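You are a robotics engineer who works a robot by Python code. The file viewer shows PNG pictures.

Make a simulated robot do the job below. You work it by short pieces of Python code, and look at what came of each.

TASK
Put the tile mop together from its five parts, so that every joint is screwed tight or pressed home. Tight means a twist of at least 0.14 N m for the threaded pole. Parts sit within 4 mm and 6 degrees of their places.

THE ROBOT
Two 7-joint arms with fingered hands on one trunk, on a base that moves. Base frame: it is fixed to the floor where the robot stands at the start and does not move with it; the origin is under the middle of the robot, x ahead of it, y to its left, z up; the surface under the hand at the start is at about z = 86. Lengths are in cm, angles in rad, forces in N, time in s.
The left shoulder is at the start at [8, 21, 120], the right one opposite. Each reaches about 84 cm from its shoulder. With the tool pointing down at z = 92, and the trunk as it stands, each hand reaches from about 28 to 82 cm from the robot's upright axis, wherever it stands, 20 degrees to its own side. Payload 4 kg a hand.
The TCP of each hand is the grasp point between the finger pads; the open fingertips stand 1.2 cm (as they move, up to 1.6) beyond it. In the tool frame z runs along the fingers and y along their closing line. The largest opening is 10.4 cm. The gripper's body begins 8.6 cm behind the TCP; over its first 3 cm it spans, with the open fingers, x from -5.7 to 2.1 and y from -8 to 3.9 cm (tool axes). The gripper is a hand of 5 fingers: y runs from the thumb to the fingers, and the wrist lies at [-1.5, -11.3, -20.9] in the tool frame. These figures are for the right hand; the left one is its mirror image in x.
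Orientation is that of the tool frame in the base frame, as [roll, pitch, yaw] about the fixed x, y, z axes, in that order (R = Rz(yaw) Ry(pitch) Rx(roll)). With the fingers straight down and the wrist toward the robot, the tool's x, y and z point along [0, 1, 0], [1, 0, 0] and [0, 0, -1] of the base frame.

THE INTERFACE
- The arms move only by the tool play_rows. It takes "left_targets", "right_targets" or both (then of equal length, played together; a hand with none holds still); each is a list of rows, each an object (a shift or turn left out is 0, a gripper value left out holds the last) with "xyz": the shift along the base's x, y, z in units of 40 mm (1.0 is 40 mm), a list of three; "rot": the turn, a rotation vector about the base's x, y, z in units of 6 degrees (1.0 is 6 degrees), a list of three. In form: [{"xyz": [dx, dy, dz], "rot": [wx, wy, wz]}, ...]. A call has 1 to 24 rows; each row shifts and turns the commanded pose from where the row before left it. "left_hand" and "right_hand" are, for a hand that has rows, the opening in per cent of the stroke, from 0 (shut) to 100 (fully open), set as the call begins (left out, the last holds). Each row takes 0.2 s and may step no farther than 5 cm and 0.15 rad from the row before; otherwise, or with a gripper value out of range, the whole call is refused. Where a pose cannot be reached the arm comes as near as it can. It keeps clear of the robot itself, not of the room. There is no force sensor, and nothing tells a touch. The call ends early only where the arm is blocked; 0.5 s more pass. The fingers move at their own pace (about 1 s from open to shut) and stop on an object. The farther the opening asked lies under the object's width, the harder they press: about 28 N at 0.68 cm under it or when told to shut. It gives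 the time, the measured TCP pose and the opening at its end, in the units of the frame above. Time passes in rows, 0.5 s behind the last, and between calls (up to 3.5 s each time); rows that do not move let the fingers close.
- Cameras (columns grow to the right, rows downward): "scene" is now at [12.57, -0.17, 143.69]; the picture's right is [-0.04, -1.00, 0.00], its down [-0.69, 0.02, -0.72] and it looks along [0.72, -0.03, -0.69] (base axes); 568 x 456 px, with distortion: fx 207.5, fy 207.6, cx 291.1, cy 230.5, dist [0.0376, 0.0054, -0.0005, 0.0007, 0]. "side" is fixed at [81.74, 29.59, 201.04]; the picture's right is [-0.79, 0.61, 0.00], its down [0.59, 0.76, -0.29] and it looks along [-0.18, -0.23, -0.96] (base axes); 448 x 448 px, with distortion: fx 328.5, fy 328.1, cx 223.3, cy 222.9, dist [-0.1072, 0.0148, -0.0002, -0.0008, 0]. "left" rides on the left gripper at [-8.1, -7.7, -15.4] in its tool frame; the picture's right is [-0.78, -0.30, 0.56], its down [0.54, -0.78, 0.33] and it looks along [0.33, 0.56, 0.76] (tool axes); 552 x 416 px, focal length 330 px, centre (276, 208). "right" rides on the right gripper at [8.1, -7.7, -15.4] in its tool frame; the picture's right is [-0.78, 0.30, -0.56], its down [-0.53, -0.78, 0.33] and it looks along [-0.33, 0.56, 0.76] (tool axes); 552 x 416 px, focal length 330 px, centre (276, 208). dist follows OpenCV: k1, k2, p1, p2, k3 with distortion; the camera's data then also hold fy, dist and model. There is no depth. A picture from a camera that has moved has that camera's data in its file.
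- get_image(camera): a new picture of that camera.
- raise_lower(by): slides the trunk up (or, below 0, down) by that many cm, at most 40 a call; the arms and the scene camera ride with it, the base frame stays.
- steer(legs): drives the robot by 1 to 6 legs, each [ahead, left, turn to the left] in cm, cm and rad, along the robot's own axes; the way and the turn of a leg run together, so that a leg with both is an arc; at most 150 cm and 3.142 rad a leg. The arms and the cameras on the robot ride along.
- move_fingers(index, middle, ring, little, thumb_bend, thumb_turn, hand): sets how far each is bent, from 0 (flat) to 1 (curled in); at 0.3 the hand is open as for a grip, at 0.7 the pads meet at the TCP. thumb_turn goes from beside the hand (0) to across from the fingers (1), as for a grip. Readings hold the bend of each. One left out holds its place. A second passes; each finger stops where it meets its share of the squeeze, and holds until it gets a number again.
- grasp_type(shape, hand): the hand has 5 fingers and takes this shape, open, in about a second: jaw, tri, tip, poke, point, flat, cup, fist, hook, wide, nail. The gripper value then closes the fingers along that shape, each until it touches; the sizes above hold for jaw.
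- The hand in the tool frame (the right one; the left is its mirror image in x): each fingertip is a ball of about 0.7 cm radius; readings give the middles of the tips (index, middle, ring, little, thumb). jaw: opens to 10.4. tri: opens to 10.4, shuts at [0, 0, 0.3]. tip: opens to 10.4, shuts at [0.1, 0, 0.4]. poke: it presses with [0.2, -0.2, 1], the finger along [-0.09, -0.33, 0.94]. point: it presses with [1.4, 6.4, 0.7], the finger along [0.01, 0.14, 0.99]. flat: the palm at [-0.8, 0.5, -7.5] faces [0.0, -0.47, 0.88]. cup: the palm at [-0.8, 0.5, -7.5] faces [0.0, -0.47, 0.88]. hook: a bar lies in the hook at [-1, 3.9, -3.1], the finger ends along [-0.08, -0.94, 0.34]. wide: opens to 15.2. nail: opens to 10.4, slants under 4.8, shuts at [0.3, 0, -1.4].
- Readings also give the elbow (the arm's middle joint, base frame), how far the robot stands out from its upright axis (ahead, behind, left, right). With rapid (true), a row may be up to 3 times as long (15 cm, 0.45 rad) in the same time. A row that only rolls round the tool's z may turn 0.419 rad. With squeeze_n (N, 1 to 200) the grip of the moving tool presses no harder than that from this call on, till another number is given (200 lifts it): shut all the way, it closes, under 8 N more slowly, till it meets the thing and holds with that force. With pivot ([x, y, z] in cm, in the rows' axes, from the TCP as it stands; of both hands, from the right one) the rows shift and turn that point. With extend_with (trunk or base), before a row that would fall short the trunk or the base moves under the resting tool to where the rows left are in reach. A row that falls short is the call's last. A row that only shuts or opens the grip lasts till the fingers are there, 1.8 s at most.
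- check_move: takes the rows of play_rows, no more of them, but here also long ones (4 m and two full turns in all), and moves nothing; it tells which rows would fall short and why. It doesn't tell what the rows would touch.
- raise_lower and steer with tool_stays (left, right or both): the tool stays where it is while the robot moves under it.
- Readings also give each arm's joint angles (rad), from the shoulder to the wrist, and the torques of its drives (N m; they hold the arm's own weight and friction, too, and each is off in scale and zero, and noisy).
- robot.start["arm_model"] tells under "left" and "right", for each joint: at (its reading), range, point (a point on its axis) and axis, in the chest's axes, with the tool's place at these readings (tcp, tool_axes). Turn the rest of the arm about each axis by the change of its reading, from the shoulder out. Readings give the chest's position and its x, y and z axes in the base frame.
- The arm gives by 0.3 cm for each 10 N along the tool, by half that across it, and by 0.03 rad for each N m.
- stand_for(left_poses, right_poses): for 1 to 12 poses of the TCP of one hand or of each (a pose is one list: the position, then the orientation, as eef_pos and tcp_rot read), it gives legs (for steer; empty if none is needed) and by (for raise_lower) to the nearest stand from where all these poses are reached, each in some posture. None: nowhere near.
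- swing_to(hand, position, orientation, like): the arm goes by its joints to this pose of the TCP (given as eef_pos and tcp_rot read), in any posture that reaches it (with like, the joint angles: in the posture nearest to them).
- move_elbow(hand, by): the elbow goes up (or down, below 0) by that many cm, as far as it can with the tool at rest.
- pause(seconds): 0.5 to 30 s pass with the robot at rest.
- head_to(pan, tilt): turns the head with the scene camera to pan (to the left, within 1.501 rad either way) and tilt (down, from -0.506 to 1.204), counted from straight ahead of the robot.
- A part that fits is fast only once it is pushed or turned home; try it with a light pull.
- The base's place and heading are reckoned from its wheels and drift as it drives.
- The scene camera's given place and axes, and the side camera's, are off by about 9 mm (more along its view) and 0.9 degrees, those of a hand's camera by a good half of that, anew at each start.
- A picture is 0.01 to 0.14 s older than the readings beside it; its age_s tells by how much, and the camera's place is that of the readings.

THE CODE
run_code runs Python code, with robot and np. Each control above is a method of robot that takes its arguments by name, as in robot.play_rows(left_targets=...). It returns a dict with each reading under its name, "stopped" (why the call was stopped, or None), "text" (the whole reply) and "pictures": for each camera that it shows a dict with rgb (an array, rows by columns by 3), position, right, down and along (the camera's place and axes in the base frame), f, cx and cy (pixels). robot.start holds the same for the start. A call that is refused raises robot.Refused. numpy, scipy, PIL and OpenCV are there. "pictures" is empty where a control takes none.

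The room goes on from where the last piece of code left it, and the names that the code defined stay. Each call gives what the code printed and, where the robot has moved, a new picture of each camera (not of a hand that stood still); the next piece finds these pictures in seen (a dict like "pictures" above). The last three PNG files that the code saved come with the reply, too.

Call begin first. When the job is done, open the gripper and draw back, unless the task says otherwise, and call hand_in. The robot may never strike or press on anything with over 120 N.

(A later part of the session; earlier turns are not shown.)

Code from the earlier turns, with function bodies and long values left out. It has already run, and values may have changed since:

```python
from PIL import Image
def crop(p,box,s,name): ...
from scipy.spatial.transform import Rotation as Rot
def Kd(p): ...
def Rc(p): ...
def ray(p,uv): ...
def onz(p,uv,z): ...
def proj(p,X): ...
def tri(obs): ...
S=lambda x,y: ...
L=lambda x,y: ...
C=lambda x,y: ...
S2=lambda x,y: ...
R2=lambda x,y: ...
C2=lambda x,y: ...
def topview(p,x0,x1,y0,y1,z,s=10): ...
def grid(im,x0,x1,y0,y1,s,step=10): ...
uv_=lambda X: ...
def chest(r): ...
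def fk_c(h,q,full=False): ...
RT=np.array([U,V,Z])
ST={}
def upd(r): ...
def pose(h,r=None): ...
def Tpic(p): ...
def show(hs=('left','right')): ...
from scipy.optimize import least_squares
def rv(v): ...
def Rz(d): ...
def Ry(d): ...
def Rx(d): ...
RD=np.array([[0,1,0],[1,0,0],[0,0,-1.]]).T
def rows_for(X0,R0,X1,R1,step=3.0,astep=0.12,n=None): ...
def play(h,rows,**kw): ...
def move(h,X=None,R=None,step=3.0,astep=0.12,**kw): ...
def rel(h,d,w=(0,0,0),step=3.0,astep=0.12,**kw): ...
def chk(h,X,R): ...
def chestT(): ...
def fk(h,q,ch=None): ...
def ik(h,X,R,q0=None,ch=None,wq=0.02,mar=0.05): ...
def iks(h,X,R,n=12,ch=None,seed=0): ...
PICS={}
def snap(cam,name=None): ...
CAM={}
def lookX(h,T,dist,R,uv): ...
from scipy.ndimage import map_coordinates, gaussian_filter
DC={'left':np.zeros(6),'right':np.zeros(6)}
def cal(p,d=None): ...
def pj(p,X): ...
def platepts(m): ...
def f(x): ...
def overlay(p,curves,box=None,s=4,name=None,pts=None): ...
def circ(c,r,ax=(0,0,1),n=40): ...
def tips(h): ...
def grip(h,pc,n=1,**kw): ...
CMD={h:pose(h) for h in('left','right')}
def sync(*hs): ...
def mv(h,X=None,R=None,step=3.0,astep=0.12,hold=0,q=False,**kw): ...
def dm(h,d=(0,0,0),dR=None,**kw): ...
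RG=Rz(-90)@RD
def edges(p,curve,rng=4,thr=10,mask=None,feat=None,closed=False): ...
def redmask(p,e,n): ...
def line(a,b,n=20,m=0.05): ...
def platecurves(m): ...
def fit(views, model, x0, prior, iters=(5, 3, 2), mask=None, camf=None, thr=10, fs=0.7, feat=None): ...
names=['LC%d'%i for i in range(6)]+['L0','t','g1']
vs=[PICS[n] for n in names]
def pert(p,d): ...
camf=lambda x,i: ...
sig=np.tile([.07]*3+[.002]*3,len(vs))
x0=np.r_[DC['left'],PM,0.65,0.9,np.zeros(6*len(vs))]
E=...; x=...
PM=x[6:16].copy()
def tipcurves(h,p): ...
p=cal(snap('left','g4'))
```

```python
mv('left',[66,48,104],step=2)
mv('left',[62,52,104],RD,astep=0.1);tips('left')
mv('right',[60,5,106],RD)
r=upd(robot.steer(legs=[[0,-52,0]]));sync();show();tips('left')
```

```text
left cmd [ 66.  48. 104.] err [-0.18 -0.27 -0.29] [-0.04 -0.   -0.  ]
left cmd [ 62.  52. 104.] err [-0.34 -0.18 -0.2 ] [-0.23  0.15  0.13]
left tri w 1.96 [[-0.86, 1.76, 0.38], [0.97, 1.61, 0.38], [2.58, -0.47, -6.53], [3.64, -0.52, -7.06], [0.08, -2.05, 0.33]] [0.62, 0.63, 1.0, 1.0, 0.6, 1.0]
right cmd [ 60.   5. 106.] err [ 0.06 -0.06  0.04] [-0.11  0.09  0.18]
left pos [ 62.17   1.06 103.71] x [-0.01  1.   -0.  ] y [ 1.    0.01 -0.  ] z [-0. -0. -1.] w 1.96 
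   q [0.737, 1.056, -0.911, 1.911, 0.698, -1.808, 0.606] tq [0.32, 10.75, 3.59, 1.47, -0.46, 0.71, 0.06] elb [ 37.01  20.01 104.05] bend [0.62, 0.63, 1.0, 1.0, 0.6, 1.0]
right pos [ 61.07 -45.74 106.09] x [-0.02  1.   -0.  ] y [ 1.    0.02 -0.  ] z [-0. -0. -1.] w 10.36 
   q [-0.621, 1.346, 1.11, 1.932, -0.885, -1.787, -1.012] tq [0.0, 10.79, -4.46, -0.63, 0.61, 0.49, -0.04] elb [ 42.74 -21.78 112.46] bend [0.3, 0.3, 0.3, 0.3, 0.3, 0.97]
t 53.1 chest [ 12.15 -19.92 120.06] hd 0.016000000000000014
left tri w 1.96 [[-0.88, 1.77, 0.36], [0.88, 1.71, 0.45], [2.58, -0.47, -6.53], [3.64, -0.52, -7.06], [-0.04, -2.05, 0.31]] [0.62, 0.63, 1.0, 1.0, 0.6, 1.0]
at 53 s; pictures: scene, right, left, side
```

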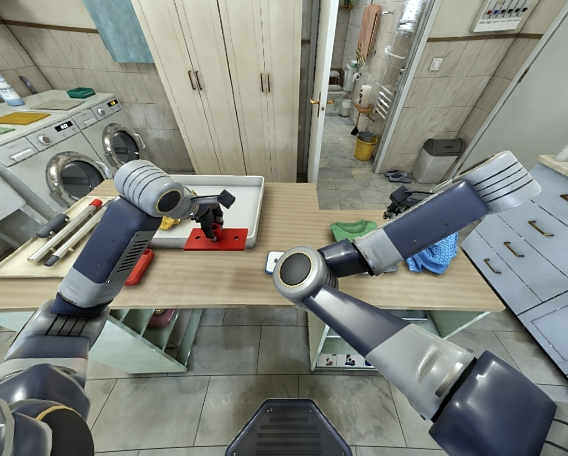

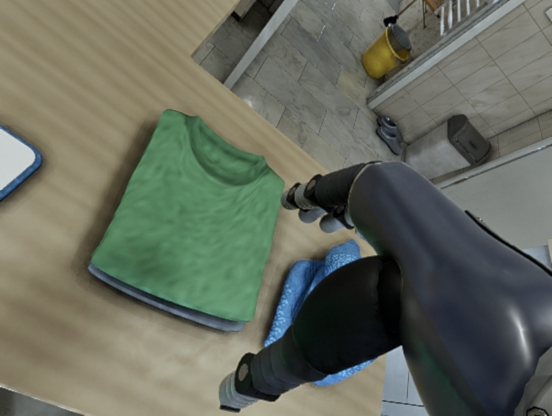

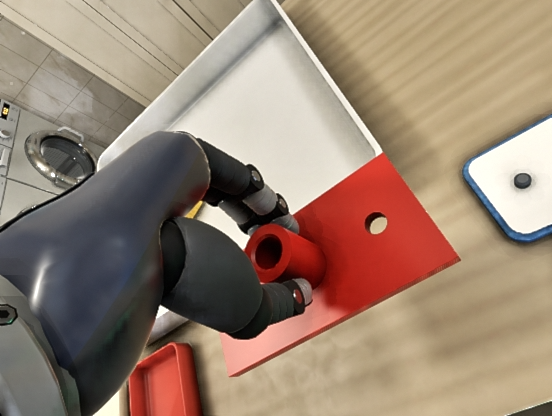

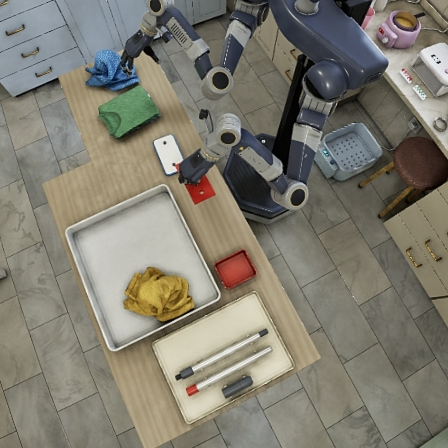

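```python
def swing(h,X,R,like=None):
    kw=dict(hand=h,position=(RT.T@np.array(X,float)).tolist(),orientation=Rot.from_matrix(RT.T@R).as_euler('xyz').tolist())
    if like is not None: kw['like']=[float(a) for a in like]
    r=upd(robot.swing_to(**kw));CMD[h]=(np.array(X,float),R)
    if r['stopped']: sync(h)
    show([h]);return r
mv('right',[62,-42,110],RD)
q,e=ik('right',np.array([62,-42,110.]),RD,[0.737,1.056,-0.911,1.911,0.698,-1.808,0.606]);print(q,e)
swing('right',[62,-42,110],RD,q);
```

```text
right cmd [ 62. -42. 110.] err [-0.13  0.14  0.06] [-0.    0.21  0.07]
[ 0.73  1.21 -0.77  1.87  0.83 -1.93  0.59] 7.677224521356627e-06
right pos [ 61.94 -42.03 109.95] x [-0.  1.  0.] y [1. 0. 0.] z [ 0.  0. -1.] w 10.38 
   q [0.85, 1.314, -0.909, 1.883, 0.974, -1.806, 0.684] tq [-0.23, 11.71, 3.77, -0.57, -0.64, 0.74, -0.04] elb [ 38.22 -63.05 111.73] bend [0.3, 0.3, 0.3, 0.3, 0.3, 0.97]
t 58.2 chest [ 12.04 -19.95 120.33] hd 0.016000000000000014
at 58 s; pictures: scene, right, side
```

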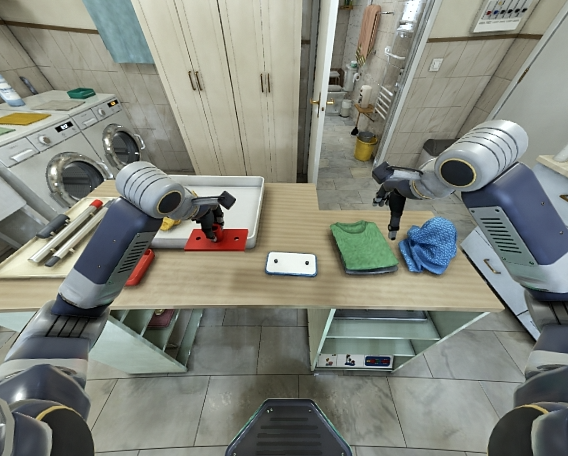

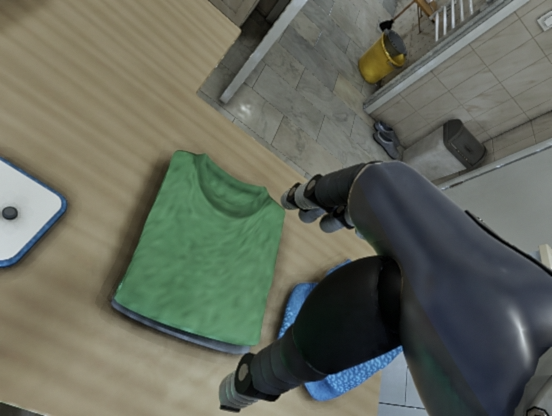

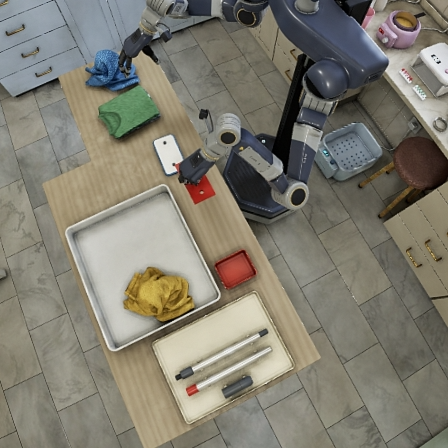

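```python
PD=np.array([64.5,-21.5,87.5])
cands=[(RD,32,(142,170)),(Rz(30)@RD,33,(152,130)),(Rz(65)@RD,31,(152,150)),(Rz(75)@Ry(-25)@RD,30,(132,220)),(Rz(40)@Ry(-30)@RD,32,(132,220)),(Ry(-25)@RD,32,(132,200)),(Rz(-25)@Ry(-10)@RD,31,(152,150)),(Rz(10)@Ry(-45)@RD,32,(120,260))]
q=None
for R,d,uv in cands:
    X=lookX('right',PD,d,R,uv); q,e=ik('right',X,R,q); print(X,q,round(e,2),X+R@CAM['right'][0])
```

```text
[ 56.68 -30.79  99.95] [ 0.64  1.09 -1.24  2.09  0.63 -1.82  1.06] 0.0 [ 49.05 -22.74 115.5 ]
[ 60.   -36.29  98.87] [ 0.98  1.11 -1.24  1.93  1.04 -1.39  0.25] 0.0 [ 49.37 -33.14 114.42]
[ 69.31 -33.66  98.08] [ 0.67  1.26 -1.17  1.27  1.52 -1.32 -0.64] 0.0 [ 58.8  -37.17 113.63]
[ 69.74 -31.41  97.34] [ 0.7   1.01 -0.98  1.16  1.77 -1.27 -1.13] 0.0 [ 58.48 -42.35 108.22]
[ 61.27 -34.13  97.84] [ 1.06  0.34 -0.9   1.99  1.   -1.2  -0.59] 0.0 [ 45.08 -37.22 107.5 ]
[ 53.83 -30.05  97.61] [ 0.86 -0.27 -1.29  2.35 -0.55 -1.18  0.19] 0.0 [ 40.35 -22.01 108.48]
[ 50.8  -25.6   96.36] [ 1.26 -0.78 -1.84  2.08 -1.31 -1.38  0.47] 0.0 [ 44.94 -13.99 110.35]
[ 54.48 -29.94  97.81] [ 1.65  0.67 -2.46  2.31 -0.84 -0.89  1.24] 0.0 [ 36.94 -24.86 103.41]
at 58 s; pictures: none, as the robot has not moved
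```

```python
ims=[]
cands=[(RD,33,(142,170)),(Rz(-20)@Ry(-5)@RD,33,(152,150)),(Ry(-25)@RD,33,(132,200)),(Rz(40)@Ry(-30)@RD,33,(132,220)),(Rz(75)@Ry(-25)@RD,31,(132,220)),(Rz(65)@RD,31,(152,150)),(Rz(30)@RD,33,(152,130)),(Rz(45)@Rx(15)@RD,28,(140,120))]
for i,(R,d,uv) in enumerate(cands):
    X=lookX('right',PD,d,R,uv)
    if X[2]<94.5: X[2]=94.5
    r=mv('right',X,R,hold=1)
    if r['stopped']: break
    p=snap('right','RC%d'%i); ims.append(p['rgb'][:,:380]); print(ST['r']['right_joint angles'])
Image.fromarray(np.vstack([np.hstack(ims[:4]),np.hstack(ims[4:8])])).save('a.png')
```

```text
right cmd [ 56.2  -30.83 100.82] err [0.05 0.12 0.33] [ 0.11 -0.09  0.24]
[0.665, 1.208, -1.257, 2.117, 0.745, -1.805, 1.141]
right cmd [ 50.8  -26.73  98.84] err [ 0.15  0.   -0.02] [ 0.21 -0.1  -0.1 ]
[0.326, 1.468, -1.581, 2.164, 0.834, -2.014, 2.039]
right cmd [ 53.07 -30.06  98.27] err [ 0.06 -0.17  0.03] [-0.17 -0.02  0.13]
[0.539, 1.667, -2.07, 2.402, 0.265, -1.663, 2.087]
right cmd [ 60.66 -34.63  98.47] err [0.04 0.   0.07] [-0.13 -0.11 -0.28]
[1.264, 1.639, -2.0, 2.028, -0.265, -0.096, 1.737]
right cmd [ 69.54 -32.1   98.03] err [-0.24  0.08 -0.07] [-0.04 -0.23  0.18]
[0.81, 1.58, -1.883, 1.201, -0.276, 0.871, 1.593]
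right cmd [ 69.31 -33.66  98.08] err [-0.03  0.06  0.02] [-0.06  0.09  0.04]
[0.689, 1.824, -1.951, 1.293, -0.709, 0.805, 2.262]
right cmd [ 60.   -36.29  98.87] err [0.11 0.1  0.2 ] [-0.02  0.03  0.03]
[0.492, 0.658, -0.492, 1.943, -2.525, 1.84, 3.012]
right cmd [ 67.51 -36.48  94.5 ] err [ 0.17 -0.2   0.2 ] [-0.01 -0.14 -0.09]
[0.45, 0.827, -0.396, 1.318, -2.199, 1.693, 2.648]
at 75 s; pictures: scene, right, side, a.png
```

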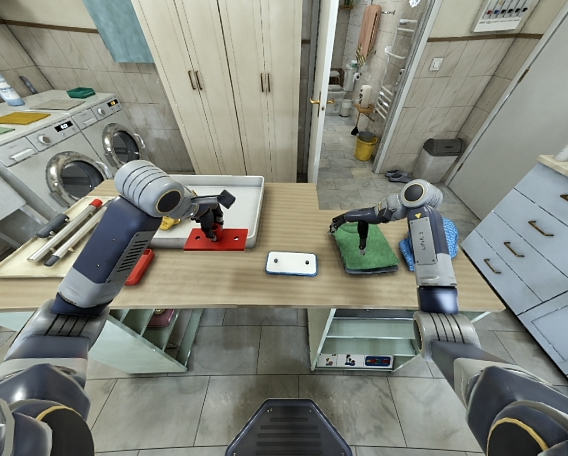

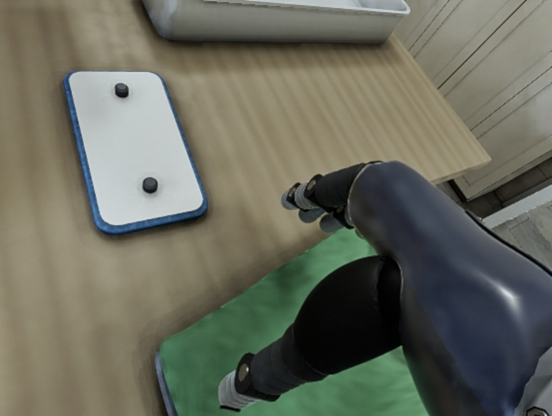

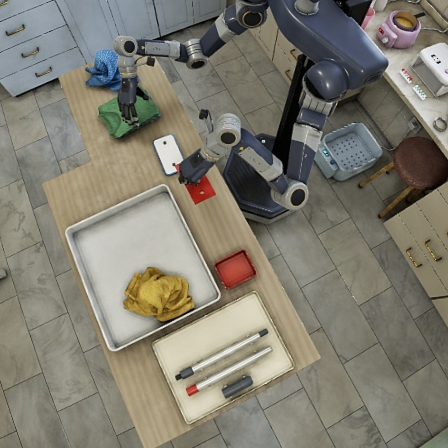

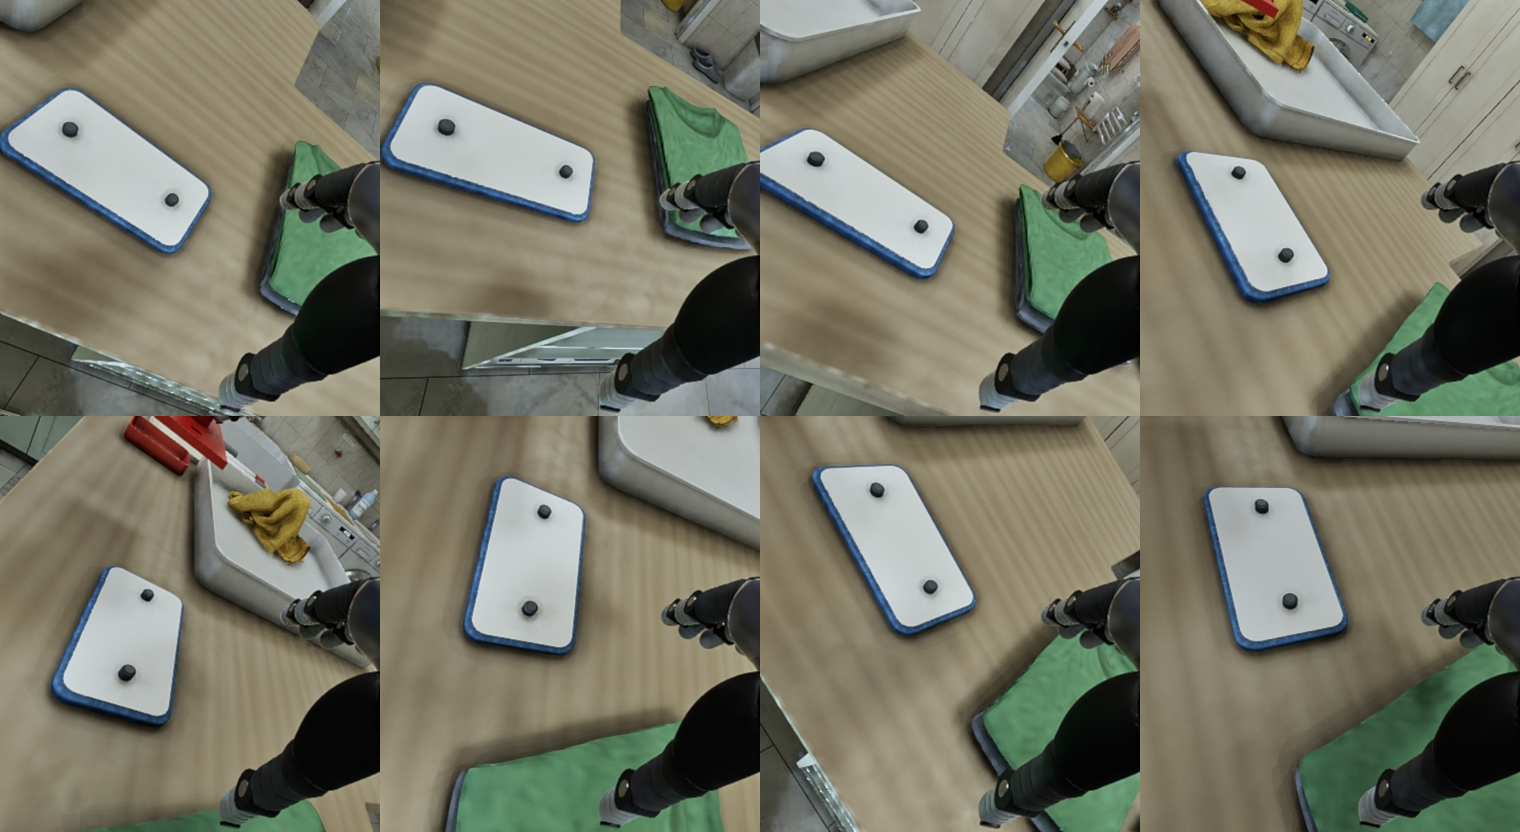

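```python
def blob(p,uv,r=14,thr=120):
    g=p['rgb'].astype(float).mean(2);u,v=int(uv[0]),int(uv[1])
    sub=g[v-r:v+r+1,u-r:u+r+1];w=np.clip((np.percentile(sub,75)*0.8-sub)/(np.percentile(sub,75)*0.4),0,1)
    yy,xx=np.mgrid[-r:r+1,-r:r+1];w*=(xx**2+yy**2<r*r)
    return np.array([u+(w*xx).sum()/w.sum(),v+(w*yy).sum()/w.sum()])
st={0:[(70,129),(171,200)],1:[(66,127),(186,172)],2:[(56,159),(161,226)],3:[(98,172),(146,255)],4:[(147,179),(126,257)],5:[(164,96),(149,192)],6:[(117,74),(170,171)],7:[(121,90),(150,185)]}
vs=[PICS['RC%d'%i] for i in range(8)]
for p in vs: p['_f']=gaussian_filter(p['rgb'].astype(float),(0.6,0.6,0))
sb=[np.array([blob(vs[i],u,12) for u in st[i]]) for i in range(8)]
# pad: cx,cy,cz(top),yaw, a(long),b,rc,hd,hs
def padstuds(m,zz=None): return np.array([[m[7],0,m[8]/2 if zz is None else zz],[-m[7],0,m[8]/2 if zz is None else zz]])@Rz(m[3]).T+m[:3]
def padcurves(m):
    a,b,rc=m[4:7];R=Rz(m[3]);o=[]
    for p0,p1,n in[((a,b-rc),(a,-b+rc),10),((a-rc,-b),(-a+rc,-b),20),((-a,-b+rc),(-a,b-rc),10),((-a+rc,b),(a-rc,b),20)]:
        o.append(line(list(p0)+[0],list(p1)+[0],n)@R.T+m[:3])
    return o
sig=np.tile([.07]*3+[.002]*3,len(vs))
camf=lambda x,i:pert(cal(vs[i],x[:6]),x[15+6*i:21+6*i])
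def pri(x): return np.r_[x[:3]/.5,x[3:6]/.01,x[15:]/sig,(x[12]-1.5)*10,(x[13]-5.23)*100,np.concatenate([(pj(camf(x,i),padstuds(x[6:15]))-sb[i]).ravel()*2 for i in range(8)])]
x0=np.r_[np.zeros(6),64.5,-21.5,87.3,90,7.85,3.9,1.5,5.23,0.7,np.zeros(48)]
x0=least_squares(lambda x:np.r_[pri(x),(x[10:12]-x0[10:12]),(x[14]-0.7)],x0).x;print(x0[:15])
def whitemask(p,e,n):
    out=np.zeros(len(e),bool)
    for s_ in(-3,3):
        xy=e+s_*n; c=np.stack([map_coordinates(p['_f'][...,k],[xy[:,1],xy[:,0]],order=1,mode='nearest') for k in range(3)],1)
        out|=(c.min(1)>150)
    return out
x,s,E=fit(vs,lambda x,i:padcurves(x[6:15]),x0,pri,iters=(7,5,3,2),mask=whitemask,camf=camf)
print(x[:3],np.degrees(x[3:6]),x[6:15]);print((x[15:]/sig).reshape(-1,6))
def padall(m): return padcurves(m)+[circ(c,.55) for c in padstuds(m,0)]+[circ(c,.55) for c in padstuds(m,m[8])]
overlay(camf(x,4),padall(x[6:15]),(40,140,200,320),6,'a.png',np.vstack([e[ok] for e,n,ok in E[4]]));
overlay(camf(x,2),[],(0,120,210,290),6,'b.png');
```

```text
[  0.02  -0.48  -0.36   0.     0.01  -0.    64.69 -19.63  86.94  87.14   7.85   3.9    1.5    5.23   0.7 ]
[-0.09 -0.51 -0.42] [ 0.18  0.6  -0.41] [ 64.65 -19.6   86.92  87.19   8.05   4.05   1.5    5.23   0.68]
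[[ 0.34 -0.55 -0.1  -0.38 -0.07 -0.03]
 [-0.52  0.12  0.24 -0.    0.04  0.24]
 [ 0.26  0.54 -0.27 -0.11  0.05  0.27]
 [-0.36  0.29 -0.3   0.09  0.16  0.05]
 [ 0.36 -0.47  0.14 -0.16 -0.17 -0.1 ]
 [-0.75  0.57  0.37  0.27  0.25  0.19]
 [ 0.84 -0.63 -0.35 -0.46 -0.14 -0.56]
 [-0.17  0.13  0.27  0.35  0.06 -0.11]]
at 75 s; pictures: a.png, b.png
```

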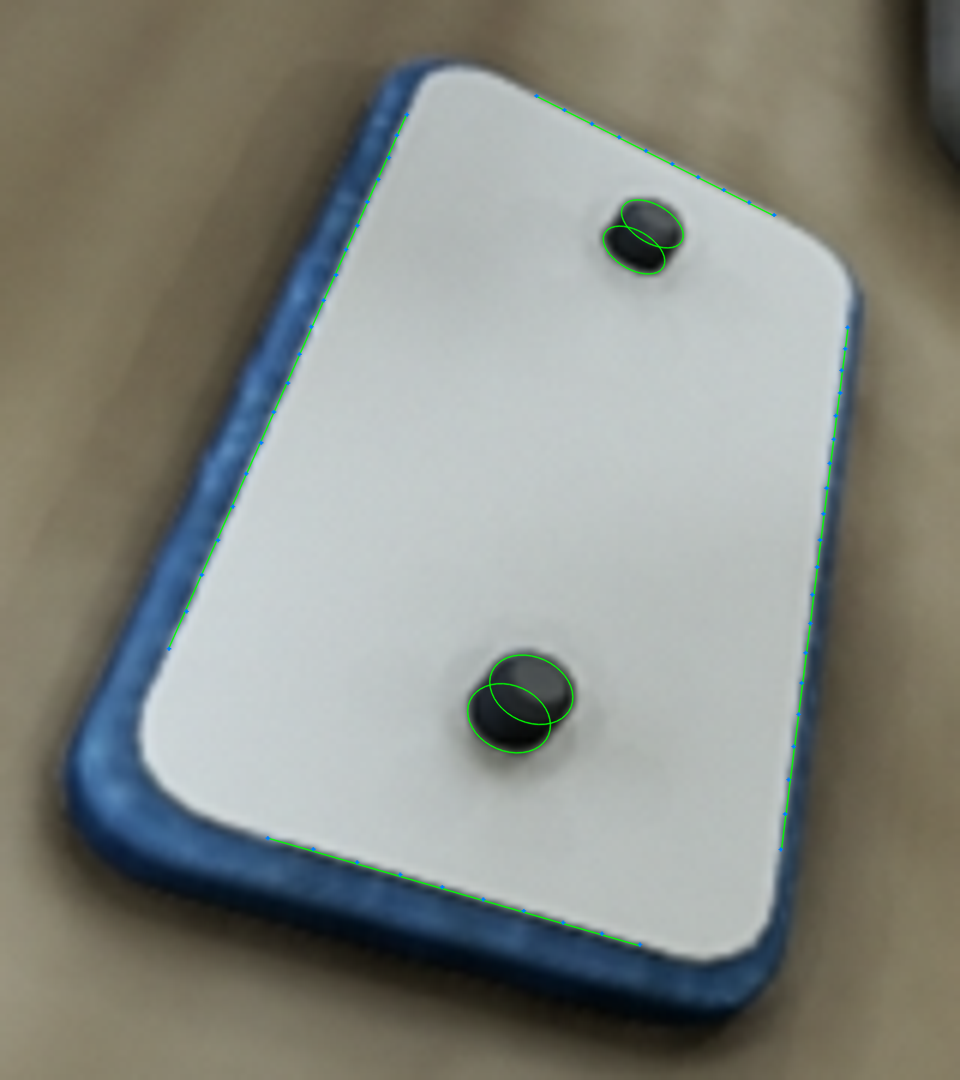

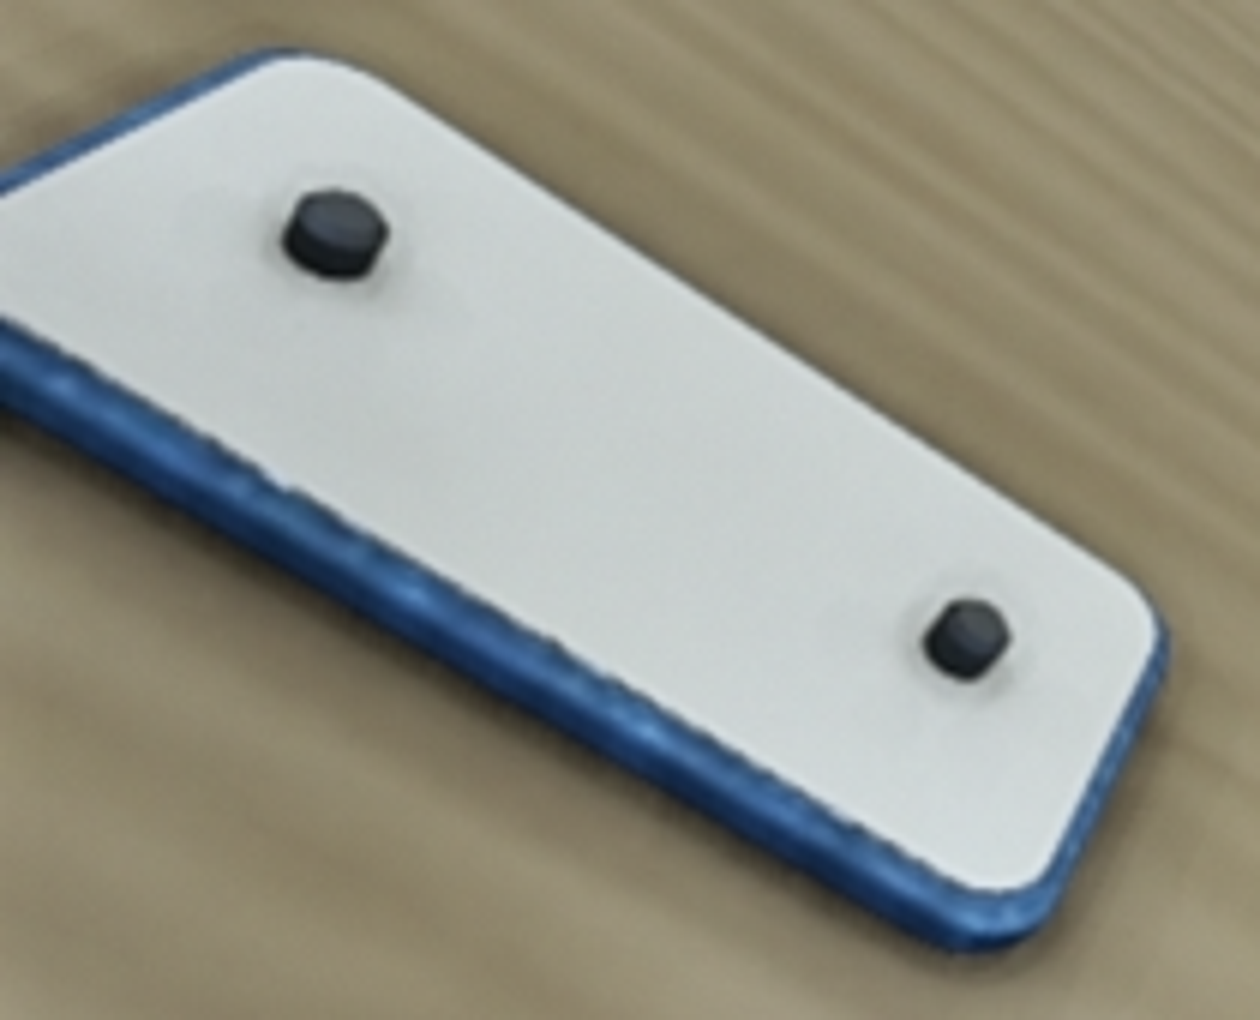

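```python
DC['right']=x[:6].copy();PAD=x[6:15].copy()
def xf(cs,X,R): return [c@R.T+X for c in cs]
PL0=np.r_[0,0,0,0,PM[4:]]
def platelocal(): return platecurves(PL0)
def toolcam(p):
    q=dict(cal(p));R=p['R'];q['position']=R.T@(q['position']-p['X'])
    for k in('right','down','along'): q[k]=R.T@q[k]
    return q
def prep(p):
    p['_f']=gaussian_filter(p['rgb'].astype(float),(0.6,0.6,0));return p
def plate_in_hand(p,X0,R0,name=None):
    q=toolcam(prep(p))
    def mod(x,i):
        c=platelocal();c=[c[0][-4:],c[1][12:],c[2],c[3],c[5],c[6]]
        return xf(c,X0+x[:3],rv(x[3:])@R0)
    x,s,E=fit([q],mod,np.zeros(6),lambda x:np.r_[x[:3]/1.,x[3:]/.1],iters=(8,5,3,2),mask=redmask)
    if name: overlay(q,mod(x,0),(200,130,500,400),4,name,np.vstack([e[ok] for e,n,ok in E[0]]))
    return X0+x[:3],rv(x[3:])@R0
p=PICS['g2'];X0=p['R'].T@(PM[:3]-p['X']);R0=p['R'].T@Rz(PM[3]);print(X0,R0)
PHX,PHR=plate_in_hand(snap('left','h1'),X0,R0,'a.png');print(PHX,'\n',PHR.round(3),np.degrees(Rot.from_matrix(PHR@R0.T).as_rotvec()))
PD=PAD[:3]
for R,d,uv in[(Rz(75)@Ry(-40)@RD,32,(110,250)),(Rz(60)@Ry(-45)@RD,32,(110,280)),(Rz(50)@Ry(-40)@Rx(-15)@RD,30,(110,280))]:
    X=lookX('right',PD,d,R,uv);print(X,X+R@CAM['right'][0],X+R@np.array([0,-6,0.2]),X+R@np.array([-1.5,-11.3,-20.9]))
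    print(ik('right',X,R),ik('right',X,R,[0.9,0.8,-0.9,1.5,1.4,-1.3,-0.9]))
```

```text
[ 0.16 -0.08  2.32] [[ 1.   -0.01 -0.01]
 [-0.01 -1.    0.  ]
 [-0.01 -0.   -1.  ]]
[ 0.37 -0.05  2.32] 
 [[ 1.   -0.01 -0.01]
 [-0.01 -1.    0.02]
 [-0.01 -0.02 -1.  ]] [ 0.69  0.4  -0.37]
[ 69.34 -31.85  97.91] [ 57.48 -45.07 104.92] [ 68.19 -36.17  93.9 ] [ 65.07 -53.58 106.65]
(array([ 0.38,  0.73, -0.15,  1.13, -1.7 ,  1.6 ,  1.85]), np.float64(3.190505658888007e-05)) (array([ 0.66,  0.82, -0.69,  1.13,  1.78, -1.38, -1.3 ]), np.float64(0.0001520346557123116))
[ 64.95 -31.77  98.75] [ 49.79 -41.94 104.36] [ 62.9  -35.32  94.37] [ 54.87 -52.24 105.54]
(array([ 0.48,  0.4 , -0.19,  1.58, -1.73,  1.39,  2.02]), np.float64(3.127190162039559e-05)) (array([ 0.92,  0.51, -0.81,  1.58,  1.63, -1.17, -1.11]), np.float64(1.385759248771965e-05))
[ 61.22 -27.84  99.3 ] [ 43.08 -31.11 104.31] [ 58.38 -31.3   95.3 ] [ 44.12 -42.06 107.8 ]
(array([ 0.45,  0.06, -0.4 ,  2.08, -2.29,  1.01,  2.25]), np.float64(5.1073281772976415e-05)) (array([ 0.94,  0.09, -0.91,  2.08,  0.86, -0.98, -0.85]), np.float64(4.746851886094698e-05))
at 75 s; pictures: a.png
```

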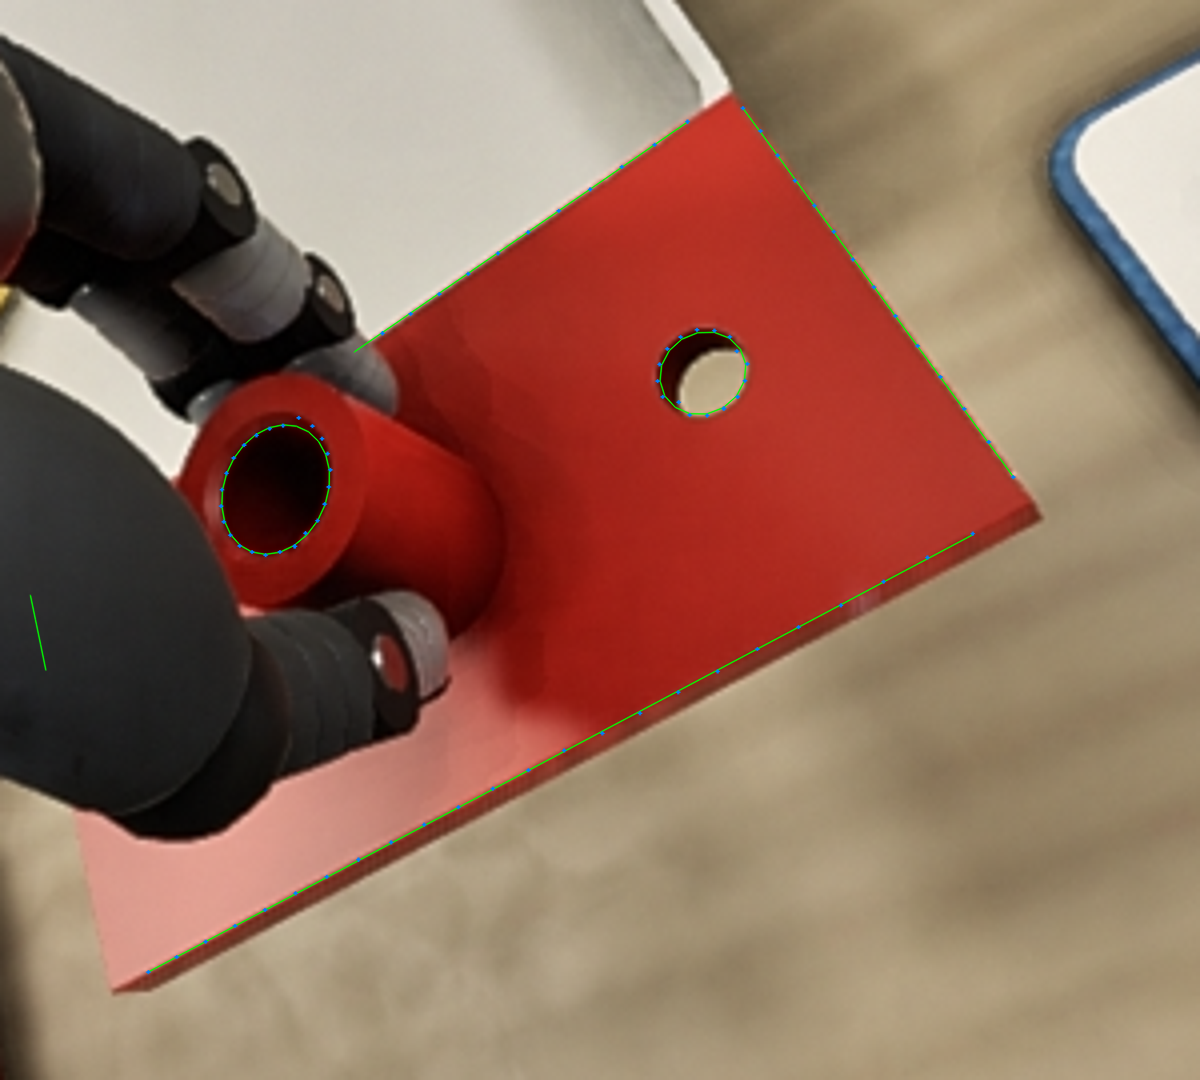

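```python
mv('right',[69,-37,98.5],Rz(75)@Ry(-40)@RD);show(['right'])
def plate_to(C,yaw,**kw):
    R=Rz(yaw)@PHR.T; return mv('left',np.array(C)-R@PHX,R,**kw)
plate_to([62,-9,100],87.2,hold=1);snap('left','P1')
plate_to([60,-16,96],87.2,hold=1);snap('left','P2')
plate_to([PAD[0],PAD[1],91],87.2,hold=2,step=2);snap('left','P3');snap('right','P3r');tips('left')
Image.fromarray(np.vstack([np.hstack([PICS['P1']['rgb'],PICS['P2']['rgb']]),np.hstack([PICS['P3']['rgb'],PICS['P3r']['rgb']])])).save('a.png')
```

```text
right cmd [ 69.  -37.   98.5] err [-0.1  -0.04 -0.15] [ 0.16 -0.16  0.13]
right pos [ 68.9  -37.04  98.35] x [-0.97  0.26 -0.  ] y [0.19 0.74 0.65] z [ 0.17  0.62 -0.76] w 10.38 
   q [0.501, 0.775, -0.185, 1.077, -1.637, 1.681, 1.819] tq [0.3, 13.71, 1.14, 4.34, 1.04, -0.25, 0.02] elb [ 37.21 -50.45  97.17] bend [0.3, 0.3, 0.3, 0.3, 0.3, 0.97]
t 76.8 chest [ 12.22 -19.83 120.13] hd 0.016000000000000014
left cmd [ 61.99  -9.34 102.33] err [-0.14  0.31  0.02] [0.06 0.06 0.07]
left cmd [ 59.99 -16.34  98.33] err [-0.17  0.45  0.11] [0.06 0.06 0.07]
left cmd [ 64.64 -19.94  93.33] err [-0.11  0.22 -0.12] [0.13 0.29 0.13]
left tri w 1.9 [[-0.88, 1.6, 0.36], [0.94, 1.6, 0.33], [2.58, -0.47, -6.53], [3.64, -0.52, -7.06], [0.05, -2.15, 0.35]] [0.63, 0.63, 1.0, 1.0, 0.6, 1.0]
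at 81 s; pictures: scene, right, left, side, a.png
```

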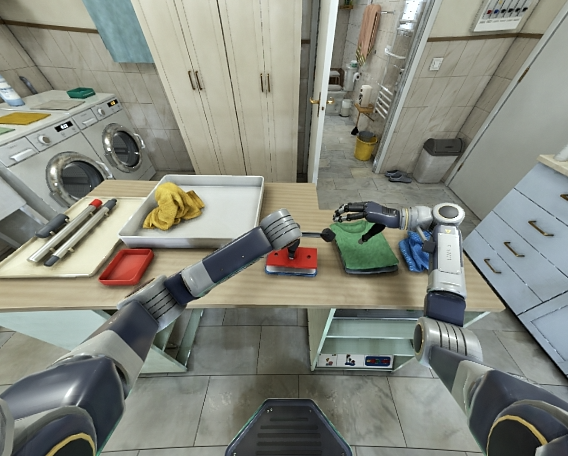

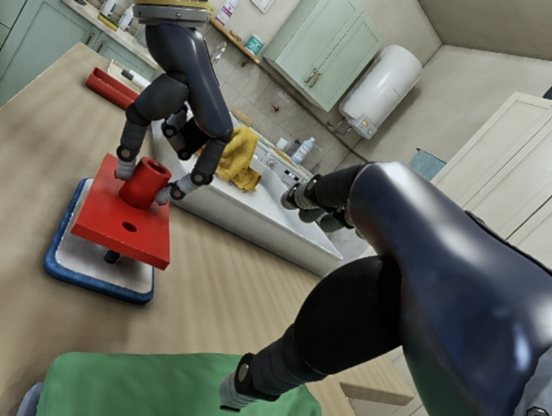

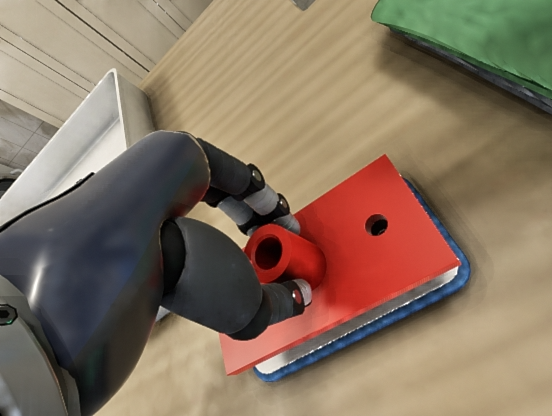

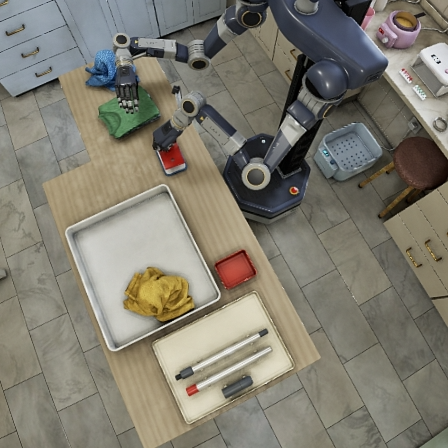

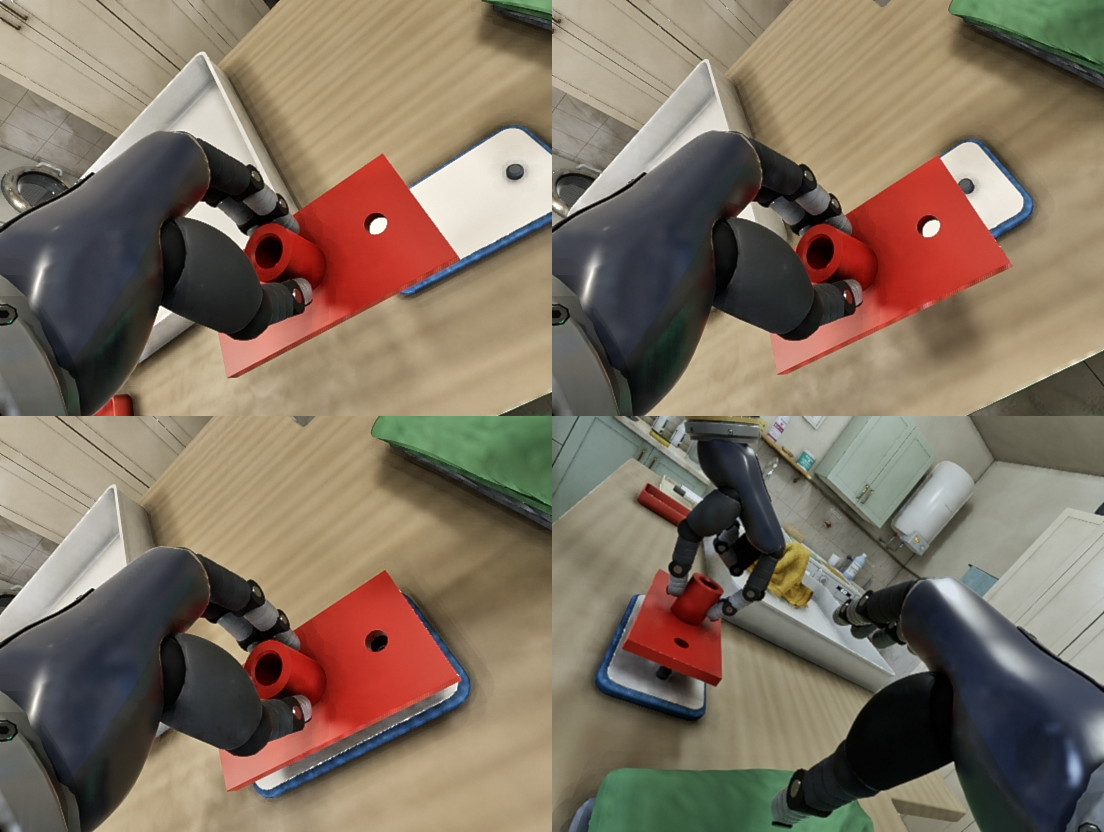

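```python
def bluemask(p,e,n):
    a=np.zeros(len(e),bool);b=a.copy()
    for s_ in(-2,2):
        xy=e+s_*n; c=np.stack([map_coordinates(p['_f'][...,k],[xy[:,1],xy[:,0]],order=1,mode='nearest') for k in range(3)],1)
        a|=(c[:,2]>1.15*c[:,0]);b|=(c.min(1)>0.8*c.max(1))
    return a&b
def fit2(views,model,x0,prior,iters=(5,3,2),camf=None,fs=0.7):
    # model returns list of (curve,mask,feat,thr)
    x=np.array(x0,float);camf=camf or (lambda x,i:views[i])
    for rng in iters:
        E=[]
        for i in range(len(views)):
            p=camf(x,i);e=[edges(p,c,rng,t,m,f_) for c,m,f_,t in model(x,i)]
            E.append((np.vstack([a[0] for a in e]),np.vstack([a[1] for a in e]),np.concatenate([a[2] for a in e])))
        def f(x):
            res=[]
            for i in range(len(views)):
                uv=pj(camf(x,i),np.vstack([c[0] for c in model(x,i)]));e,n,ok=E[i]
                r=((uv-e)*n).sum(1)[ok]
                res.append(np.sign(r)*fs*np.sqrt(np.log1p((r/fs)**2)))
            return np.r_[np.concatenate(res),prior(x)]
        s=least_squares(f,x,x_scale='jac',max_nfev=30);x=s.x
    return x,s,E
def relfit(pl,pr,draw=True):
    vs=[cal(prep(pl)),cal(prep(pr))]
    X0=pl['X']+pl['R']@PHX;R0=pl['R']@PHR
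    camf=lambda x,i:pert(vs[i],x[6+6*i:12+6*i])
    def mod(x,i):
        c=platelocal();pc=padcurves(PAD)
        if i==0: c=[c[1][12:],c[2],c[3],c[5],c[6]];pc=[pc[3],pc[2][:5]]
        else: c=[c[1][12:],c[2],c[3],c[5],c[6]];pc=[pc[3][:10],pc[2]]
        return [(a,redmask,None,10) for a in xf(c,X0+x[:3],rv(x[3:6])@R0)]+[(a,bluemask,None,10) for a in pc]
    sig=np.r_[[.5]*3,[.05]*3,np.tile([.12]*3+[.003]*3,2)]
    x,s,E=fit2(vs,mod,np.zeros(18),lambda x:x/sig,iters=(6,4,3,2),camf=camf)
    X=X0+x[:3];R=rv(x[3:6])@R0
    print('cam pert',x[6:9],x[12:15])
    print('plate-pad',X-PAD[:3],'rot',np.degrees(Rot.from_matrix(R@Rz(PAD[3]).T).as_rotvec()))
    if draw:
        a=overlay(camf(x,0),[c[0] for c in mod(x,0)]+padall(PAD)[4:],(210,140,490,400),3,None,E[0][0][E[0][2]])
        b=overlay(camf(x,1),[c[0] for c in mod(x,1)]+padall(PAD)[4:],(30,140,200,335),4,None,E[1][0][E[1][2]])
        Image.fromarray(np.hstack([a,b])).save('a.png')
    return X,R
PX,PR=relfit(PICS['P3'],PICS['P3r'])
```

```text
cam pert [ 0.05 -0.05 -0.13] [ 0.03 -0.06  0.01]
plate-pad [-0.18 -0.2   3.9 ] rot [ 0.1  -0.27 -1.42]
at 81 s; pictures: a.png
```

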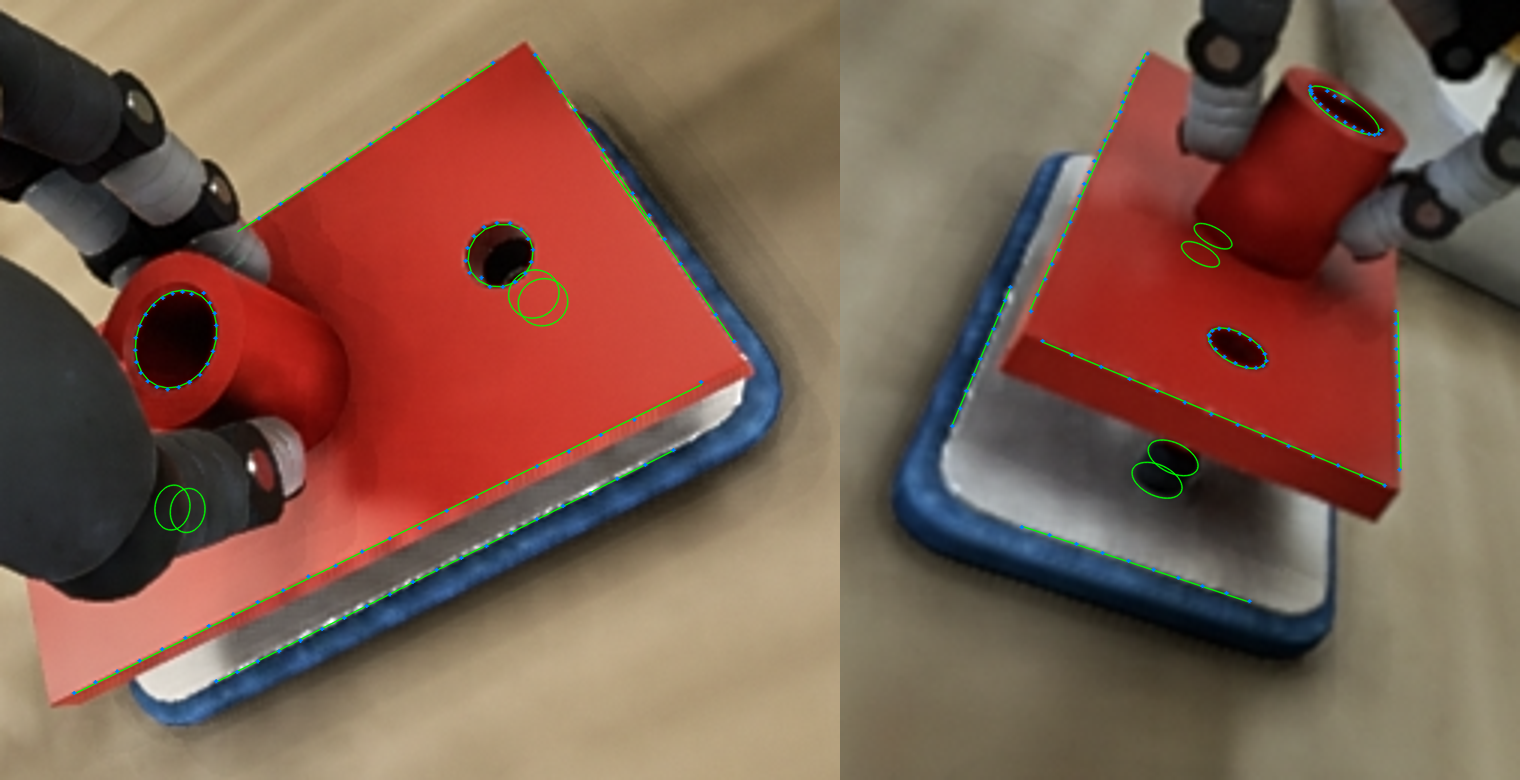

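```python
def plate_corr(PX,PR,dz):
    global PHX,PHR
    Xh,Rh=pose('left');PHX=Rh.T@(PX-Xh);PHR=Rh.T@PR
    dR=Rz(PAD[3])@PR.T;T=PAD[:3]+[0,0,dz]
    X,R=CMD['left'];Xn=T+dR@(Xh-PX)+(X-Xh)
    return mv('left',Xn,dR@R,step=0.8,hold=2)
plate_corr(PX,PR,1.9);tips('left')
PX,PR=relfit(snap('left'),snap('right'))
```

```text
left cmd [ 64.83 -19.73  91.32] err [-0.2   0.02 -0.14] [ 0.22 -0.03 -0.26]
left tri w 1.9 [[-0.88, 1.6, 0.36], [0.94, 1.6, 0.33], [2.58, -0.47, -6.53], [3.64, -0.52, -7.06], [0.05, -2.15, 0.35]] [0.63, 0.63, 1.0, 1.0, 0.6, 1.0]
cam pert [ 0.09 -0.09 -0.04] [ 0.05 -0.03 -0.  ]
plate-pad [-0.05 -0.02  1.84] rot [ 0.26 -0.03 -0.38]
at 82 s; pictures: scene, left, side, a.png
```

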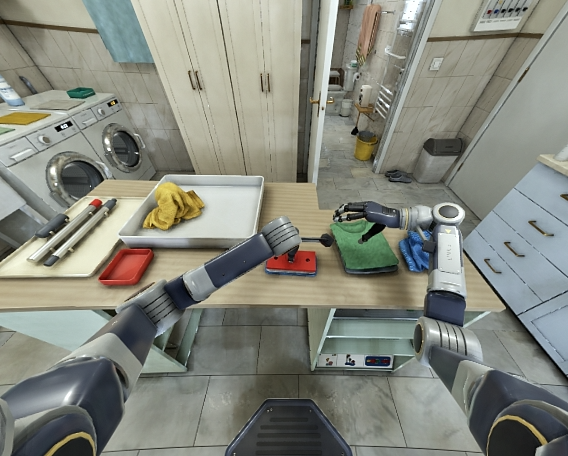

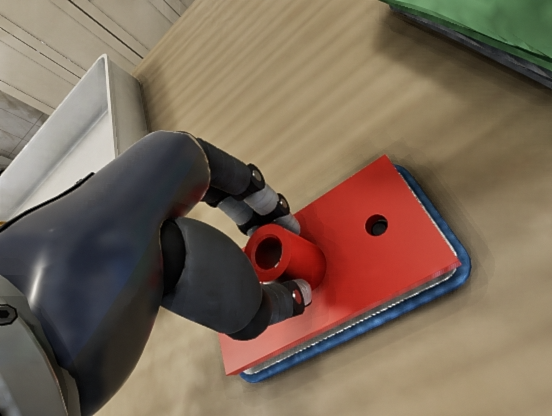

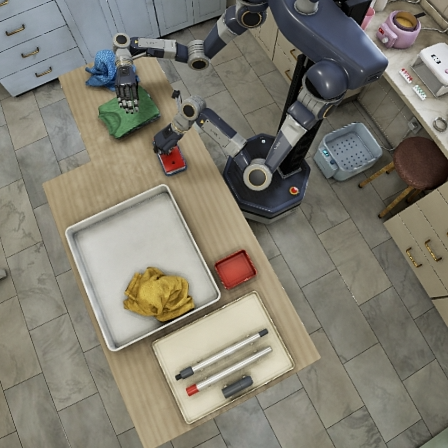

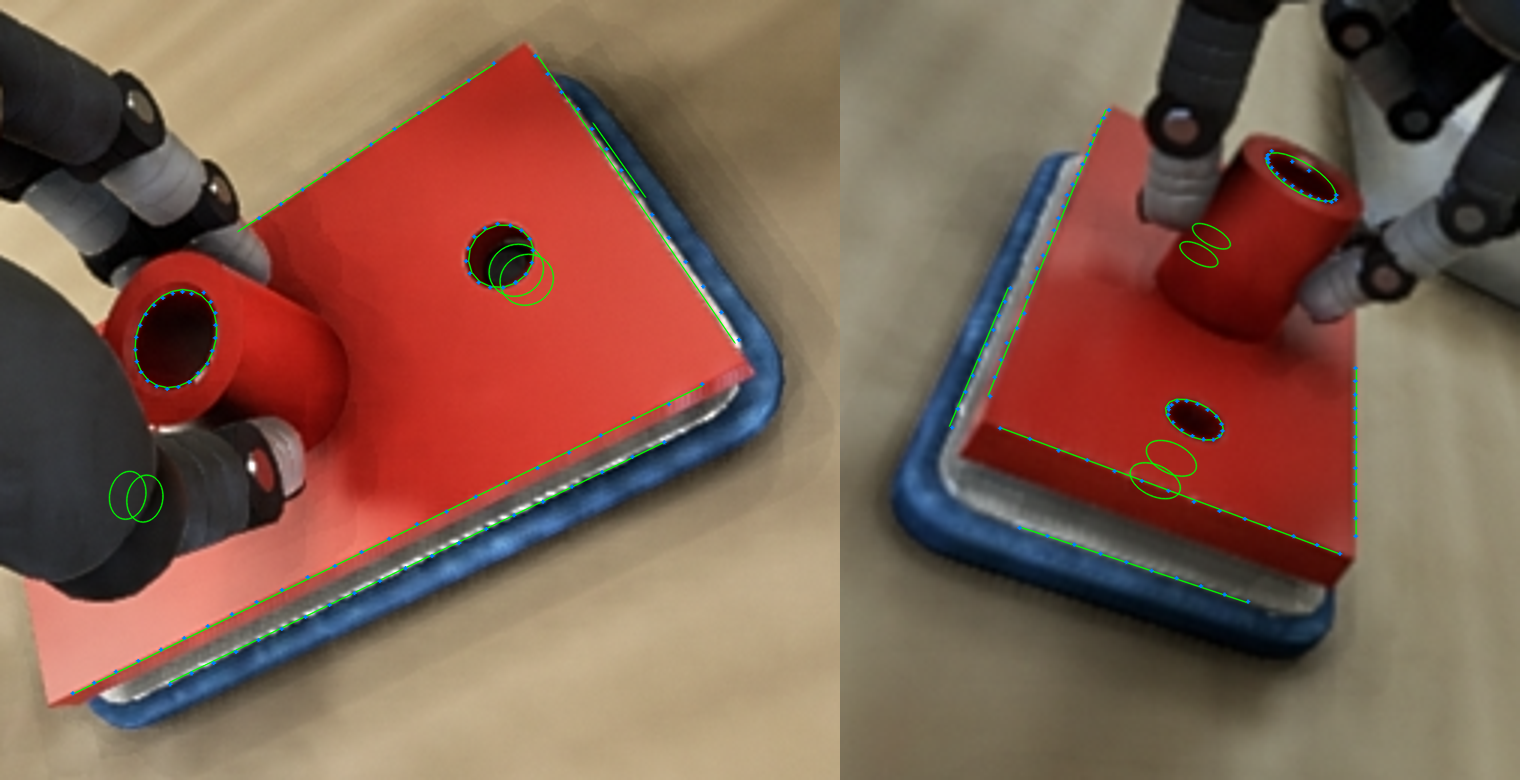

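```python
def bluef(im): return np.clip((im[...,2]-im[...,0])/(im.sum(2)+30)*600,0,90)
def relfit(pl,pr,draw=True):
    vs=[cal(prep(pl)),cal(prep(pr))]
    X0=pl['X']+pl['R']@PHX;R0=pl['R']@PHR
    camf=lambda x,i:pert(vs[i],x[6+6*i:12+6*i])
    def mod(x,i):
        c=platelocal();pc=padcurves(PAD)
        if i==0: c=[c[1][12:],c[2],c[3],c[5],c[6]];pc=[pc[3],pc[2]]
        else: c=[c[1][12:],c[2],c[3],c[5],c[6]];pc=[pc[3],pc[2]]
        return [(a,redmask,None,10) for a in xf(c,X0+x[:3],rv(x[3:6])@R0)]+[(a,None,bluef,10) for a in pc]
    sig=np.r_[[.5]*3,[.05]*3,np.tile([.12]*3+[.003]*3,2)]
    x,s,E=fit2(vs,mod,np.zeros(18),lambda x:x/sig,iters=(4,3,2),camf=camf)
    X=X0+x[:3];R=rv(x[3:6])@R0
    print('cam pert',x[6:9],x[12:15])
    print('plate-pad',X-PAD[:3],'rot',np.degrees(Rot.from_matrix(R@Rz(PAD[3]).T).as_rotvec()))
    if draw:
        a=overlay(camf(x,0),[c[0] for c in mod(x,0)]+padall(PAD)[4:],(210,140,490,400),3,None,E[0][0][E[0][2]])
        b=overlay(camf(x,1),[c[0] for c in mod(x,1)]+padall(PAD)[4:],(30,140,200,335),4,None,E[1][0][E[1][2]])
        Image.fromarray(np.hstack([a,b])).save('a.png')
    return X,R
pl,pr=snap('left'),snap('right')
PX,PR=relfit(pl,pr)
crop(pl,(340,140,490,310),7,'b.png')
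```

```text
cam pert [ 0.09 -0.13  0.  ] [ 0.06 -0.04  0.05]
plate-pad [-0.07 -0.07  1.9 ] rot [ 0.24  0.04 -0.31]
at 82 s; pictures: a.png, b.png
```

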